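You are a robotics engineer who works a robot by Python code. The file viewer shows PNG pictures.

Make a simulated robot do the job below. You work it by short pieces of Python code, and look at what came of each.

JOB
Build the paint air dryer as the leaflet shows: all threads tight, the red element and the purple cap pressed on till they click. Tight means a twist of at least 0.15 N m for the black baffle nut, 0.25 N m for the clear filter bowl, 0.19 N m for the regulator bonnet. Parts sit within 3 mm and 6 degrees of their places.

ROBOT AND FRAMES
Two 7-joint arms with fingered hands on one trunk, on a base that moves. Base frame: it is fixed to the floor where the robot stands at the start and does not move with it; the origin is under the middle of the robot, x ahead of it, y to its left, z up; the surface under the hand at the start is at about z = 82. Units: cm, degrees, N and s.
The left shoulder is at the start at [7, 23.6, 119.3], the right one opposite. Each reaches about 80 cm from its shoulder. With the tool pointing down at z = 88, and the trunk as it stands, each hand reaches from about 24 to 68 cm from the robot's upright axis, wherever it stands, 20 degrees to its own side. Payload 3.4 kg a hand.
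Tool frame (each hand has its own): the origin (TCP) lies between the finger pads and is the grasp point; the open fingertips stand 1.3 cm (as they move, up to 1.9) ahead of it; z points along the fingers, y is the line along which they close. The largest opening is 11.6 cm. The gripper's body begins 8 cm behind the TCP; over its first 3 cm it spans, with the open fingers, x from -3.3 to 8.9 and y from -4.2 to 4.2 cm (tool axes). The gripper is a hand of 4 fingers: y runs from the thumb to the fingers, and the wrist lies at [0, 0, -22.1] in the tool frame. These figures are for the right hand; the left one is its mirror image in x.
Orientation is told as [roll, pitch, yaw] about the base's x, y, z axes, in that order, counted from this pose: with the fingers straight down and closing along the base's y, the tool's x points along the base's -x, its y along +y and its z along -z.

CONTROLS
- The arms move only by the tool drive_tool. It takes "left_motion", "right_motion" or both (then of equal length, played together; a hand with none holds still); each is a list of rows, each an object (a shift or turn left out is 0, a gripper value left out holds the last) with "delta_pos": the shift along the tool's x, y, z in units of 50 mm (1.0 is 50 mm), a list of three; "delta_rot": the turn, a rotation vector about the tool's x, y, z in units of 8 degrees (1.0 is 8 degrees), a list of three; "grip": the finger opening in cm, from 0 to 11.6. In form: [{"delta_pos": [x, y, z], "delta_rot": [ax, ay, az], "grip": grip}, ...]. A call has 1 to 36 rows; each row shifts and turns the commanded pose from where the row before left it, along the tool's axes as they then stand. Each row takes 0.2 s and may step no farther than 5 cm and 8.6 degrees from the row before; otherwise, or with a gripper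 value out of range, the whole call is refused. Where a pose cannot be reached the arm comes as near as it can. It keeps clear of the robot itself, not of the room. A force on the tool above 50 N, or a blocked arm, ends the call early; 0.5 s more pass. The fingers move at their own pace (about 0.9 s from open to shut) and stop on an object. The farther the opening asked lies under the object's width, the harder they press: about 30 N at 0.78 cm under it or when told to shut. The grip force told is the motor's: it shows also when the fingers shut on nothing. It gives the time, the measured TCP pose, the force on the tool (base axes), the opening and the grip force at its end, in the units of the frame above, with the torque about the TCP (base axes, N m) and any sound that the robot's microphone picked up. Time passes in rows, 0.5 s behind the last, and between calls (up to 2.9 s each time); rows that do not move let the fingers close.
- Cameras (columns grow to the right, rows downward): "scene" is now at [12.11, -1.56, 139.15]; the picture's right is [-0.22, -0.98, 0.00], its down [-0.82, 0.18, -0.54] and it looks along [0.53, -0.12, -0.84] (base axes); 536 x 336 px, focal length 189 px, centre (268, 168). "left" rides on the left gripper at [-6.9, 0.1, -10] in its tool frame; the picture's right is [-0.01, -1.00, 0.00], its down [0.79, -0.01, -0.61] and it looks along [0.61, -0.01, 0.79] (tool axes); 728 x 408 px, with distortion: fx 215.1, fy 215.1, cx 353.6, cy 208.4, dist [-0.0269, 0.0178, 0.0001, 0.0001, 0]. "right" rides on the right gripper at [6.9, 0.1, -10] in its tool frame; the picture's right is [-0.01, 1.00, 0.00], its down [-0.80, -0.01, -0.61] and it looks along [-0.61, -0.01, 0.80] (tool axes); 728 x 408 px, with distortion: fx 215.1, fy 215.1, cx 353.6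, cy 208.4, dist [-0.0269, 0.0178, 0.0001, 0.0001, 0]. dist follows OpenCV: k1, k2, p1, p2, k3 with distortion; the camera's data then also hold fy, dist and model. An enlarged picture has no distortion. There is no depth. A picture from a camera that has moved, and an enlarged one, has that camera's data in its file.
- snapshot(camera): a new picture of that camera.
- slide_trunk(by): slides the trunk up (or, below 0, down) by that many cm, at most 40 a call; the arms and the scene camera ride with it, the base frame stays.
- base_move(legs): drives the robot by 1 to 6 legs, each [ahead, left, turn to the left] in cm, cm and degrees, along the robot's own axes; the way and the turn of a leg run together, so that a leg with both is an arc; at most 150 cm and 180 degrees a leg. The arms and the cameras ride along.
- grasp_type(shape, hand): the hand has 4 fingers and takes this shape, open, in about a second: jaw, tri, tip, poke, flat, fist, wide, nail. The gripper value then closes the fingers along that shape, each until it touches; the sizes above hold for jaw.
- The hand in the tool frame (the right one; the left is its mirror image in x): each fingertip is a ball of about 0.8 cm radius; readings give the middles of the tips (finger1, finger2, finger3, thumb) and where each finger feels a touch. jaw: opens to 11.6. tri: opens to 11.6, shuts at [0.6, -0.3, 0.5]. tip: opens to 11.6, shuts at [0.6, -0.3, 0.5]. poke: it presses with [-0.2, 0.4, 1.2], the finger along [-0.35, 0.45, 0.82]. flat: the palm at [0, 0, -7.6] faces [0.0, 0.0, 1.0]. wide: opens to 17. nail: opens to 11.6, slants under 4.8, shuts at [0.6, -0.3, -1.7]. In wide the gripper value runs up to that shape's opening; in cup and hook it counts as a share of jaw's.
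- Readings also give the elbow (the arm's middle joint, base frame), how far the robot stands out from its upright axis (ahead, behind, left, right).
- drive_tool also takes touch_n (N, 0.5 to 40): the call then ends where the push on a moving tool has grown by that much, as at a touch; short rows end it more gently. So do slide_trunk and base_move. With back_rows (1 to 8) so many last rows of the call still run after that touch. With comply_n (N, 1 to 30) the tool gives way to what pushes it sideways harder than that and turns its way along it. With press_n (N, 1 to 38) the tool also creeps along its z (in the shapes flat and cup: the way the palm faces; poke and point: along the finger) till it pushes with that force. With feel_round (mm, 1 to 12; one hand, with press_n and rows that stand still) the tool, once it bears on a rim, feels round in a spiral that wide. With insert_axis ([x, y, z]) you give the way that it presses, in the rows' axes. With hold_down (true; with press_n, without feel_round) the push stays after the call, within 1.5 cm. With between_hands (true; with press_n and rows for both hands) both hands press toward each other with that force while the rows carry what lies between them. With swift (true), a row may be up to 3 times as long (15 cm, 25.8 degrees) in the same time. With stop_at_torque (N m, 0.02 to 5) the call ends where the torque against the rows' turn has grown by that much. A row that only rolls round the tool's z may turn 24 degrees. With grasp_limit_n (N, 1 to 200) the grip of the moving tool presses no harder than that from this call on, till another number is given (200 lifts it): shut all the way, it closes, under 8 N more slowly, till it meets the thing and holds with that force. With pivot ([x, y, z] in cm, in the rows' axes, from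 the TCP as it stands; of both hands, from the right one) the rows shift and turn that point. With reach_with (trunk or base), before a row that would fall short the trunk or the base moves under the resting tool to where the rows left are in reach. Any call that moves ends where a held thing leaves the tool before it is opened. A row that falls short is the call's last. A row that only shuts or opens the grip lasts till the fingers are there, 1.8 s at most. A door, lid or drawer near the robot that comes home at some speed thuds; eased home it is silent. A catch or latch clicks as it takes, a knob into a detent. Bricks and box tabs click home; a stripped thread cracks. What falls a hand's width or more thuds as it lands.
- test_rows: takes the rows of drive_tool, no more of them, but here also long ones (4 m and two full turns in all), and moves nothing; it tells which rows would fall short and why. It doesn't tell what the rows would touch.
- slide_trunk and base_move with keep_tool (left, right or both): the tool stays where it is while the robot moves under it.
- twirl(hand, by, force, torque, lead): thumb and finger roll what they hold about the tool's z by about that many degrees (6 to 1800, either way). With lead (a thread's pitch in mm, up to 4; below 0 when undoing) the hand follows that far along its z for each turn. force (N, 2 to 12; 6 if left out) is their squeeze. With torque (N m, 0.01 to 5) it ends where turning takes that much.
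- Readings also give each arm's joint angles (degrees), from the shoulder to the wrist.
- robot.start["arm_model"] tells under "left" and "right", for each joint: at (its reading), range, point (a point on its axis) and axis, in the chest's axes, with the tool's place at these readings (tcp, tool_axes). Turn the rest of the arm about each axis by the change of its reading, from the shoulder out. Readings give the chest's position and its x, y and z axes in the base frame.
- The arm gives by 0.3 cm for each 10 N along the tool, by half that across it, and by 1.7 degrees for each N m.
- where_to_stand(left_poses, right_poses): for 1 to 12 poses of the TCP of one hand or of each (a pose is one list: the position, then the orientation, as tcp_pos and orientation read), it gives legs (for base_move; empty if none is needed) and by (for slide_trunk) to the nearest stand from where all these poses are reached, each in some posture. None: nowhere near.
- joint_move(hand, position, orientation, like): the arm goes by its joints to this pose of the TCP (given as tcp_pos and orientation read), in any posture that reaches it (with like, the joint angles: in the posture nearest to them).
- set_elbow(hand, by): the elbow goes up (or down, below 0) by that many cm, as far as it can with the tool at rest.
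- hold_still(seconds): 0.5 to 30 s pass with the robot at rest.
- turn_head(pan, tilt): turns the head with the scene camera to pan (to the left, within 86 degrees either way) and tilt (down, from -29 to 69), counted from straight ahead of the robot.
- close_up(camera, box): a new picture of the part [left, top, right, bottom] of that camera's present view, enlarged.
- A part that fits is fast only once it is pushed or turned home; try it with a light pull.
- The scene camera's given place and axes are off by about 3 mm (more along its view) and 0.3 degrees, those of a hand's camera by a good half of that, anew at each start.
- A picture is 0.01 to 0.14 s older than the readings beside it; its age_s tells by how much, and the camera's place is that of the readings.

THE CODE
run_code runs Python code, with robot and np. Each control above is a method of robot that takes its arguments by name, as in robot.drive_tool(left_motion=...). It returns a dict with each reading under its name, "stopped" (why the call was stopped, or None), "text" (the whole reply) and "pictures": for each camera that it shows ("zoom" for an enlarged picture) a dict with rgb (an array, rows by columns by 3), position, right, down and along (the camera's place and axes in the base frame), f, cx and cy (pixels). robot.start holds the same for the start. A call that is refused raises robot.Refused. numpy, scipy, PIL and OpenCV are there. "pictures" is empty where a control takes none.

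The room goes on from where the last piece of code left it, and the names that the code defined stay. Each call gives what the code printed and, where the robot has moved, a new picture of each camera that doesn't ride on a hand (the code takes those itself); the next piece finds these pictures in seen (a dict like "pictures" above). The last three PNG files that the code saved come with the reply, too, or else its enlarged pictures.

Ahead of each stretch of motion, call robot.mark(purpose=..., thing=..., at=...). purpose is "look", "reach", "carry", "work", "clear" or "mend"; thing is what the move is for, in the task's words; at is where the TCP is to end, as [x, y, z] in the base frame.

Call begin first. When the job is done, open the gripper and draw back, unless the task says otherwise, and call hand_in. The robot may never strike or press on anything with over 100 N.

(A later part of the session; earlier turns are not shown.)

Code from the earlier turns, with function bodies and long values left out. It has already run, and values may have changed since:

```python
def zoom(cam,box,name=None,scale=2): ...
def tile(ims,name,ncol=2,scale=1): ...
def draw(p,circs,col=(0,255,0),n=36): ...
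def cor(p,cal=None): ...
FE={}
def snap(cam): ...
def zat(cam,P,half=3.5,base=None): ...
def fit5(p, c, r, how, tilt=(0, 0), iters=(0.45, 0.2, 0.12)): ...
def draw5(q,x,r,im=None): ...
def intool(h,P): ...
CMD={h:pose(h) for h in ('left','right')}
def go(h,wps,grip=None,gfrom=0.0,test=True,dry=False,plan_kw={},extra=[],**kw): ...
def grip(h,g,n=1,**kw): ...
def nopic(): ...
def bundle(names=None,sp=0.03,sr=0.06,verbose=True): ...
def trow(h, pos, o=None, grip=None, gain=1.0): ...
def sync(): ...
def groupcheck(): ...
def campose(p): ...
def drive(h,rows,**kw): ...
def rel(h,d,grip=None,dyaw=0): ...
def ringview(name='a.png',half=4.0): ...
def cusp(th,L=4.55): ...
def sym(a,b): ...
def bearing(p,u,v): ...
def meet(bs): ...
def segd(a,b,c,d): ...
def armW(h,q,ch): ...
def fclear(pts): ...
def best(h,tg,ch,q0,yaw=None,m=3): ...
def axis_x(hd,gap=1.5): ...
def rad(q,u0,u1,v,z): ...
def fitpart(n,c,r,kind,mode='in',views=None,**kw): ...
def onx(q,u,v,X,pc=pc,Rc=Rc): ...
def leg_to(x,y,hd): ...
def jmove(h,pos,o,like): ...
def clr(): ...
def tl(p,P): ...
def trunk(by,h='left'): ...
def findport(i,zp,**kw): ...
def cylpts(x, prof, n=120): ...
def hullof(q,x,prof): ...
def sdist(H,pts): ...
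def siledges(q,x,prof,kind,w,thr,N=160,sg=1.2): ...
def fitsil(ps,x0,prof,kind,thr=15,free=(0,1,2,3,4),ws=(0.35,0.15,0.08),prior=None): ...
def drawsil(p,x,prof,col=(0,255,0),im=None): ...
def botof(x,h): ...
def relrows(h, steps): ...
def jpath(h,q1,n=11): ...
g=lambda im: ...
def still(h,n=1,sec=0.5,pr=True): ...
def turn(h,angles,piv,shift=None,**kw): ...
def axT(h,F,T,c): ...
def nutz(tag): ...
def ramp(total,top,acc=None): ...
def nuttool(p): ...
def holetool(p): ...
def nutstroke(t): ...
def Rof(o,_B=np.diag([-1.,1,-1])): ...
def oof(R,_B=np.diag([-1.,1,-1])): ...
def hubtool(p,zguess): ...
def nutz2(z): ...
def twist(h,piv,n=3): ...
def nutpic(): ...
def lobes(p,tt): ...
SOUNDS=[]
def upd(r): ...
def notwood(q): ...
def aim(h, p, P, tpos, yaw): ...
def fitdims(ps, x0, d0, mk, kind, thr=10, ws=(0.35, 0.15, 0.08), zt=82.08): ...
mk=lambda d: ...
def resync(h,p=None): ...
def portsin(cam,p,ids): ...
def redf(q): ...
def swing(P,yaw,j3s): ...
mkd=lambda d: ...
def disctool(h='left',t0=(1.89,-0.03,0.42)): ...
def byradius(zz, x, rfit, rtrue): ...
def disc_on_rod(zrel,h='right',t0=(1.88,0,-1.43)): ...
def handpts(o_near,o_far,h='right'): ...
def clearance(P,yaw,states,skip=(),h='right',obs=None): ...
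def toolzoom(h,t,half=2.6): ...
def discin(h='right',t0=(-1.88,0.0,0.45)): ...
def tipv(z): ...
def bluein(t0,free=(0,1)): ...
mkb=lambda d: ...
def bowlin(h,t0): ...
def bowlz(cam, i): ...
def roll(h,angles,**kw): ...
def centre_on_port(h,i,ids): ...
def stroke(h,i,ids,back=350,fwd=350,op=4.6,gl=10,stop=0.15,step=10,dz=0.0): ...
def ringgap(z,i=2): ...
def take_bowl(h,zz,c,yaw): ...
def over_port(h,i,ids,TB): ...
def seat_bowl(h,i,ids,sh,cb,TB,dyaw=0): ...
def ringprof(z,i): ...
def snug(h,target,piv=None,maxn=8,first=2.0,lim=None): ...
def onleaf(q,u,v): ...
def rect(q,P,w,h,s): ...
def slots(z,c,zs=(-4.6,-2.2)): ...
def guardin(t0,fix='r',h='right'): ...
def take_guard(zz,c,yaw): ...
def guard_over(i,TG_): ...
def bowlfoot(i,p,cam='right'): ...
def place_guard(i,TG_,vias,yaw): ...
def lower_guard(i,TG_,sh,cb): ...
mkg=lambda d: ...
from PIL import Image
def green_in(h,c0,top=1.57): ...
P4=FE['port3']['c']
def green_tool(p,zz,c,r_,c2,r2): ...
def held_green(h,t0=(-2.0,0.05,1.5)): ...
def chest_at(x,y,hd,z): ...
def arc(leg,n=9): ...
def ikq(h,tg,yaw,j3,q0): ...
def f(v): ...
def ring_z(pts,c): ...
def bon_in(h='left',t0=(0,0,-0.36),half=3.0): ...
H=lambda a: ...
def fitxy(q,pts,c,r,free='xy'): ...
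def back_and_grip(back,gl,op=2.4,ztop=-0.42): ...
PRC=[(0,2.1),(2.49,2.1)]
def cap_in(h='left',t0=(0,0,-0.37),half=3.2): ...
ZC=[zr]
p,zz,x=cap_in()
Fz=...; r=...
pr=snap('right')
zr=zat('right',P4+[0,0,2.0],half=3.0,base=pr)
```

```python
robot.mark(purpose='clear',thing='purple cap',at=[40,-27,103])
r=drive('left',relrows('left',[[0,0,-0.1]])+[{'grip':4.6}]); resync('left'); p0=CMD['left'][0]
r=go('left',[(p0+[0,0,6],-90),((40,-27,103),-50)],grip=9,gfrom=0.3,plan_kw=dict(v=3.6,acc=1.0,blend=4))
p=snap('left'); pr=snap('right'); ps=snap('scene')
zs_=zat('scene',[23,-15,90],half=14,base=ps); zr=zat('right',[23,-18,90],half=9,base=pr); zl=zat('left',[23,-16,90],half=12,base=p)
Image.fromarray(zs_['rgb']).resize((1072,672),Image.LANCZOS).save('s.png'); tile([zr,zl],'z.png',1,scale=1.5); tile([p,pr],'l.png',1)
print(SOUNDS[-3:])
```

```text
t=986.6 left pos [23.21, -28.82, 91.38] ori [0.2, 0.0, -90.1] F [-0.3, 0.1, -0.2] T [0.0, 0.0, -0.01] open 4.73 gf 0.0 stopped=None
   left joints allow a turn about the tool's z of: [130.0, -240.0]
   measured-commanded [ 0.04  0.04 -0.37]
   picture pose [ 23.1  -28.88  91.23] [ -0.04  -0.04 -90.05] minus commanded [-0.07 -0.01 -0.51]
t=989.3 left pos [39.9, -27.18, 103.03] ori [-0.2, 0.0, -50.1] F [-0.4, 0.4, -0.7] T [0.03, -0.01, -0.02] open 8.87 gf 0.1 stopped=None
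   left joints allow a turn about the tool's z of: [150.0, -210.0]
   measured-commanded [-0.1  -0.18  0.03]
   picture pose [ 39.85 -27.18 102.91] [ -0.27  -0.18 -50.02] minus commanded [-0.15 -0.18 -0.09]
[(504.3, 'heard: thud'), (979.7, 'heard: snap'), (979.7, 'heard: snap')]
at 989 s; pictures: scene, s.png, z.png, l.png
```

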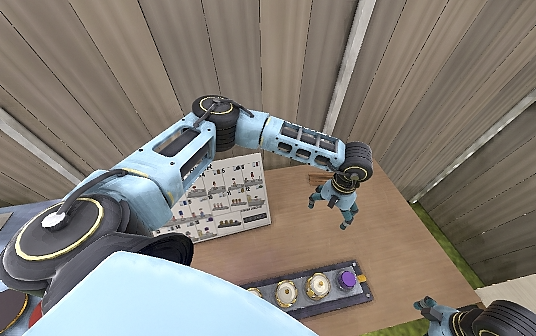

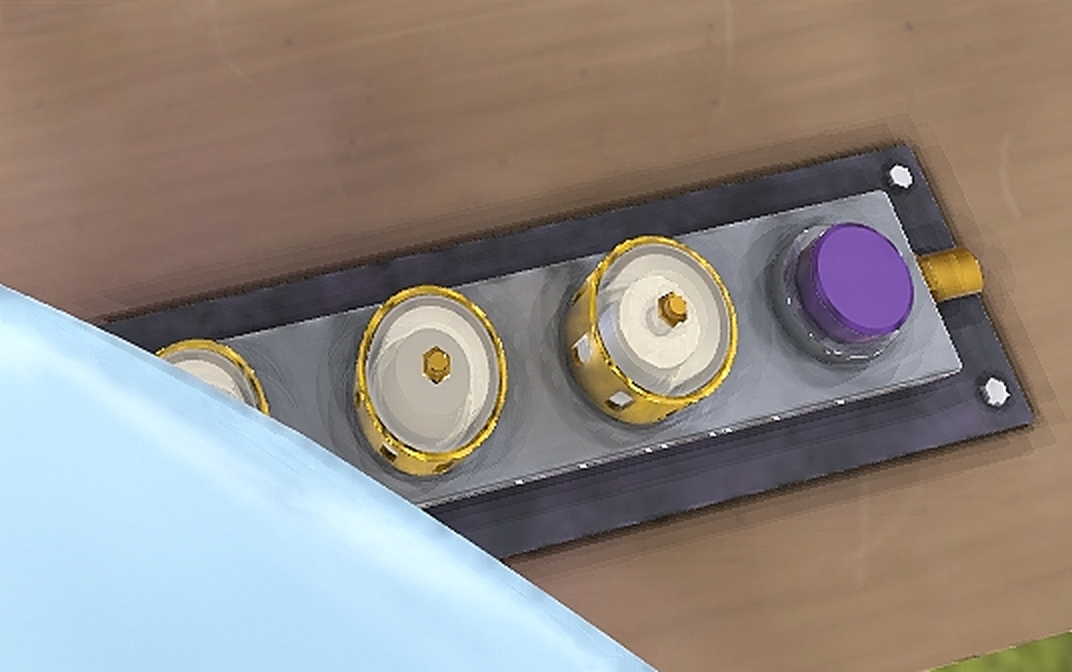

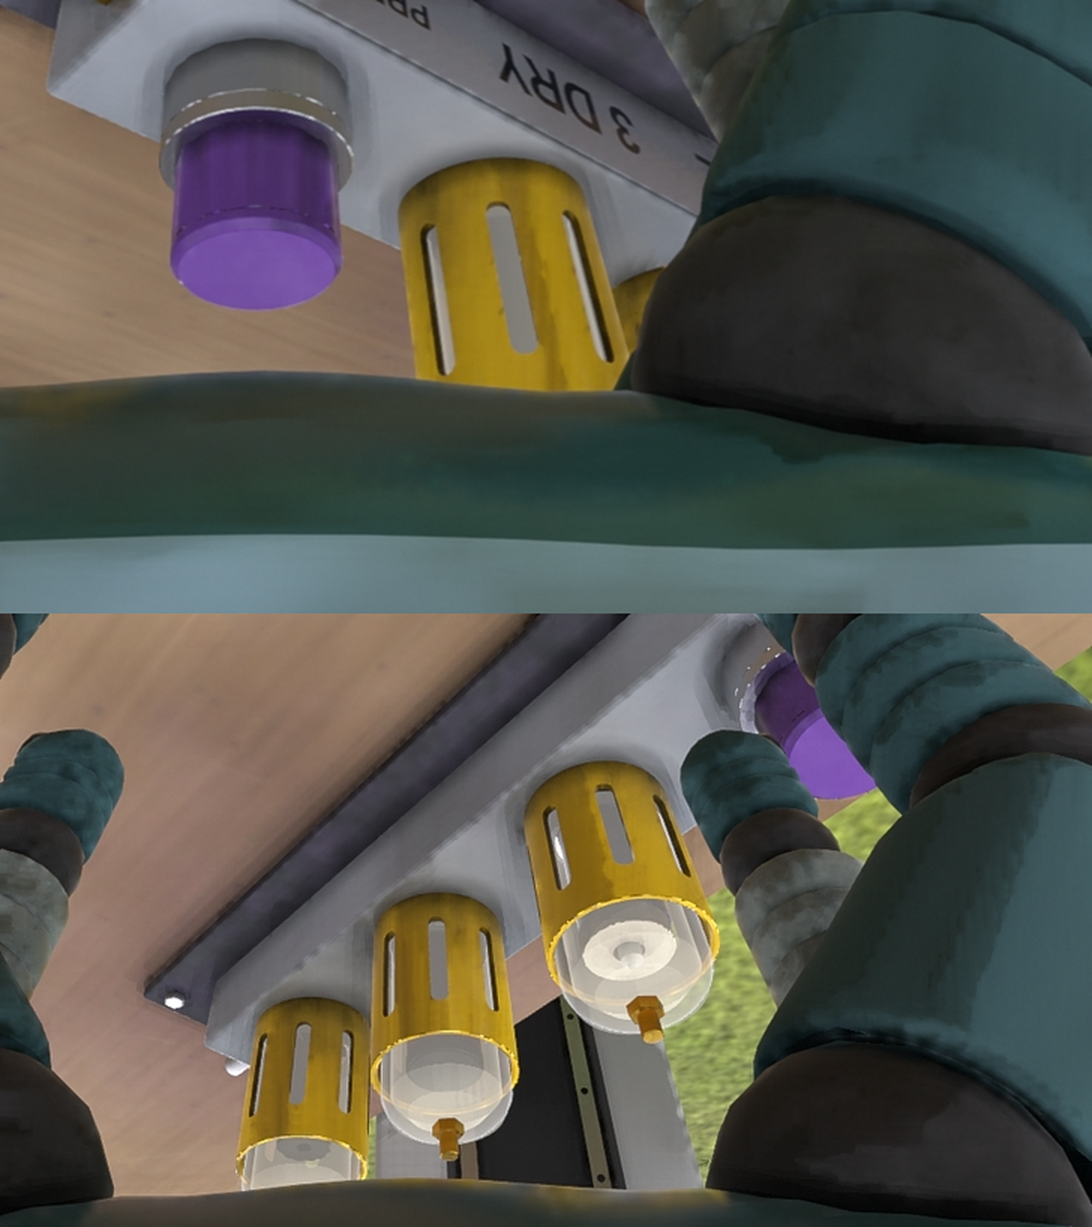

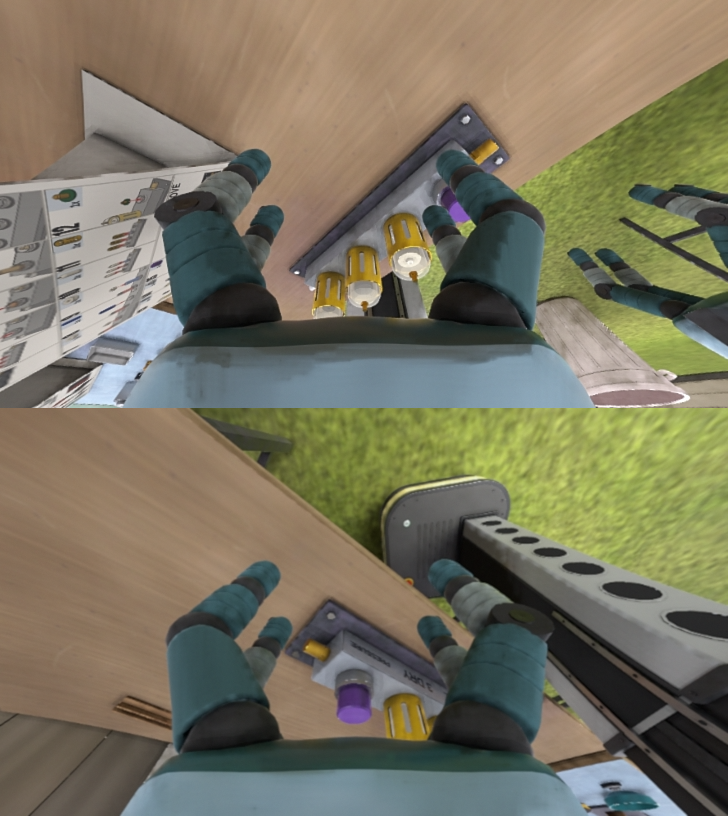

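```python
zl_=zoom('scene',[128,150,278,246],'leaf.png',scale=2)
for i in (0,1,2):
    c=FE['port%d'%i]['c']; zz=zat('left',[c[0],c[1],90.5],half=5,base=p)
    x,n,N=fitsil(zz,np.r_[c[:2],93.95,0,0],[(0,2.96),(6.88,2.96)],'yel',thr=15,free=(0,1),ws=(0.4,0.2,0.1)); print('guard',i+1,x[:2]-c[:2],n,N)
zz=zat('right',P4+[0,0,2.2],half=3.2,base=pr); x,n,N=fitsil(zz,np.r_[P4[:2],91.72,0,0],PRC,'purp',thr=12,prior=[1,1,1,3,3]); print('cap',x,n,N,'bottom',botof(x,2.49))
Image.fromarray(drawsil(zz,x,PRC)).resize((1092,613)).save('z.png')
```

```text
guard 1 [-0.08 -0.13] 74 105
guard 2 [-0.   -0.15] 81 126
guard 3 [-0.   -0.17] 77 130
cap [ 22.57 -29.23  91.91   6.3  -10.09] 87 128 bottom [ 23.01 -28.96  89.47]
at 989 s; pictures: leaf.png, z.png
```

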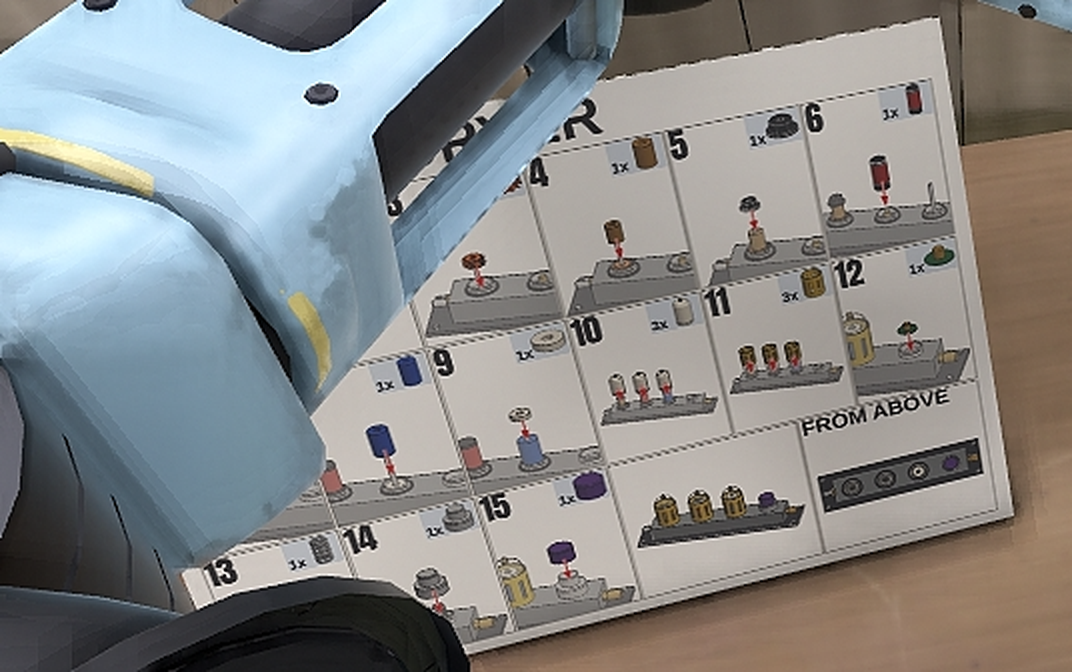

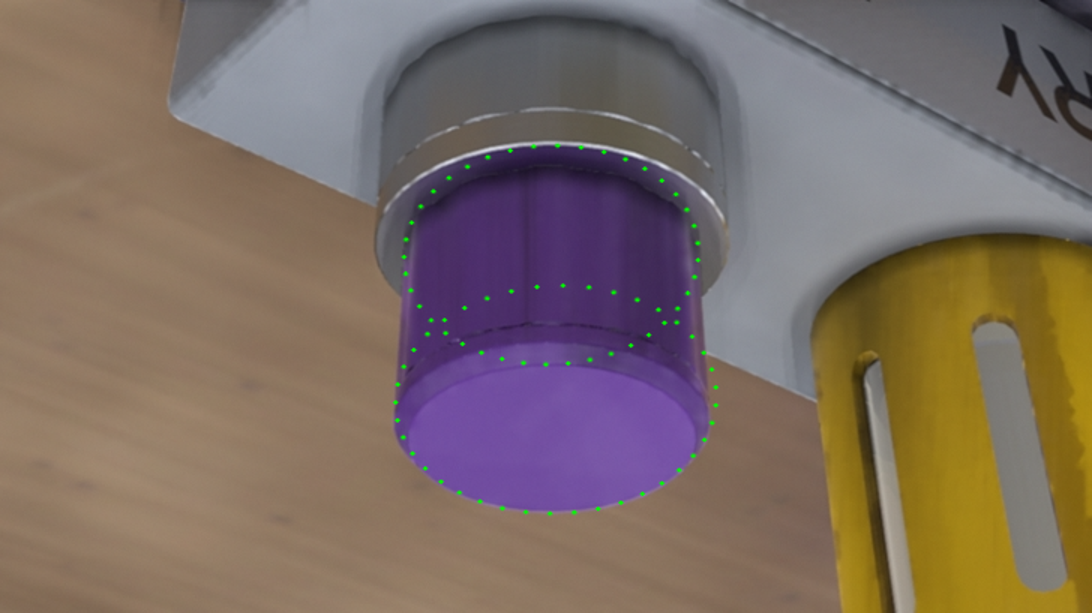

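```python
q_=cor(zz); K=lambda a:np.array(a,float)/1.5+0.33
sh=fitxy(q_,K([(376,238),(395,198),(440,166),(500,147),(552,142),(620,150),(680,174),(718,210),(729,240),(712,288),(390,285)]),[23,-28.93,89.25],2.5,'xyr'); print('shoulder',sh)
bt=fitxy(q_,K([(415,215),(450,189),(490,174),(545,166),(615,173),(665,195),(690,217)]),np.r_[sh[0][:2],89.25],2.1,'z'); print('cap foot',bt)
tp=fitxy(q_,K([(408,437),(430,400),(480,374),(550,364),(620,373),(675,402),(696,438),(670,480),(615,504),(550,512),(485,503),(430,478)]),np.r_[sh[0][:2],91.9],1.95,'zr'); print('cap top on the same axis',tp)
Image.fromarray(draw(q_,[(bt[0][:3],2.1),(tp[0][:3],tp[0][3])])).resize((1092,613)).save('z.png')
```

```text
shoulder (array([ 23.1 , -28.86,  89.25,   2.54]), array([-0.  , -0.  , -0.  ,  0.  ,  0.01,  0.  , -0.  , -0.01,  0.  ,  0.01,  0.  ]))
cap foot (array([ 23.1 , -28.86,  89.29,   2.1 ]), array([ 0.04, -0.  , -0.02, -0.02, -0.  ,  0.  ,  0.03]))
cap top on the same axis (array([ 23.1 , -28.86,  92.08,   1.9 ]), array([ 0.02,  0.  ,  0.01,  0.01,  0.  , -0.03, -0.01, -0.01, -0.01,  0.  , -0.  ,  0.01]))
at 989 s; pictures: z.png
```

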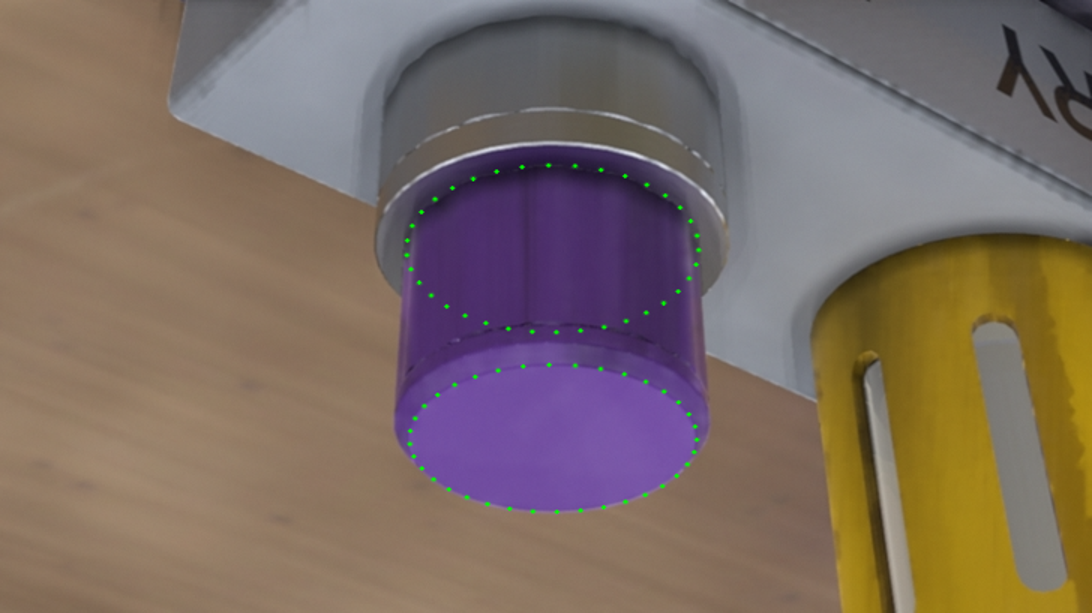

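Request:
hand_in()

```text
Handed in.
```

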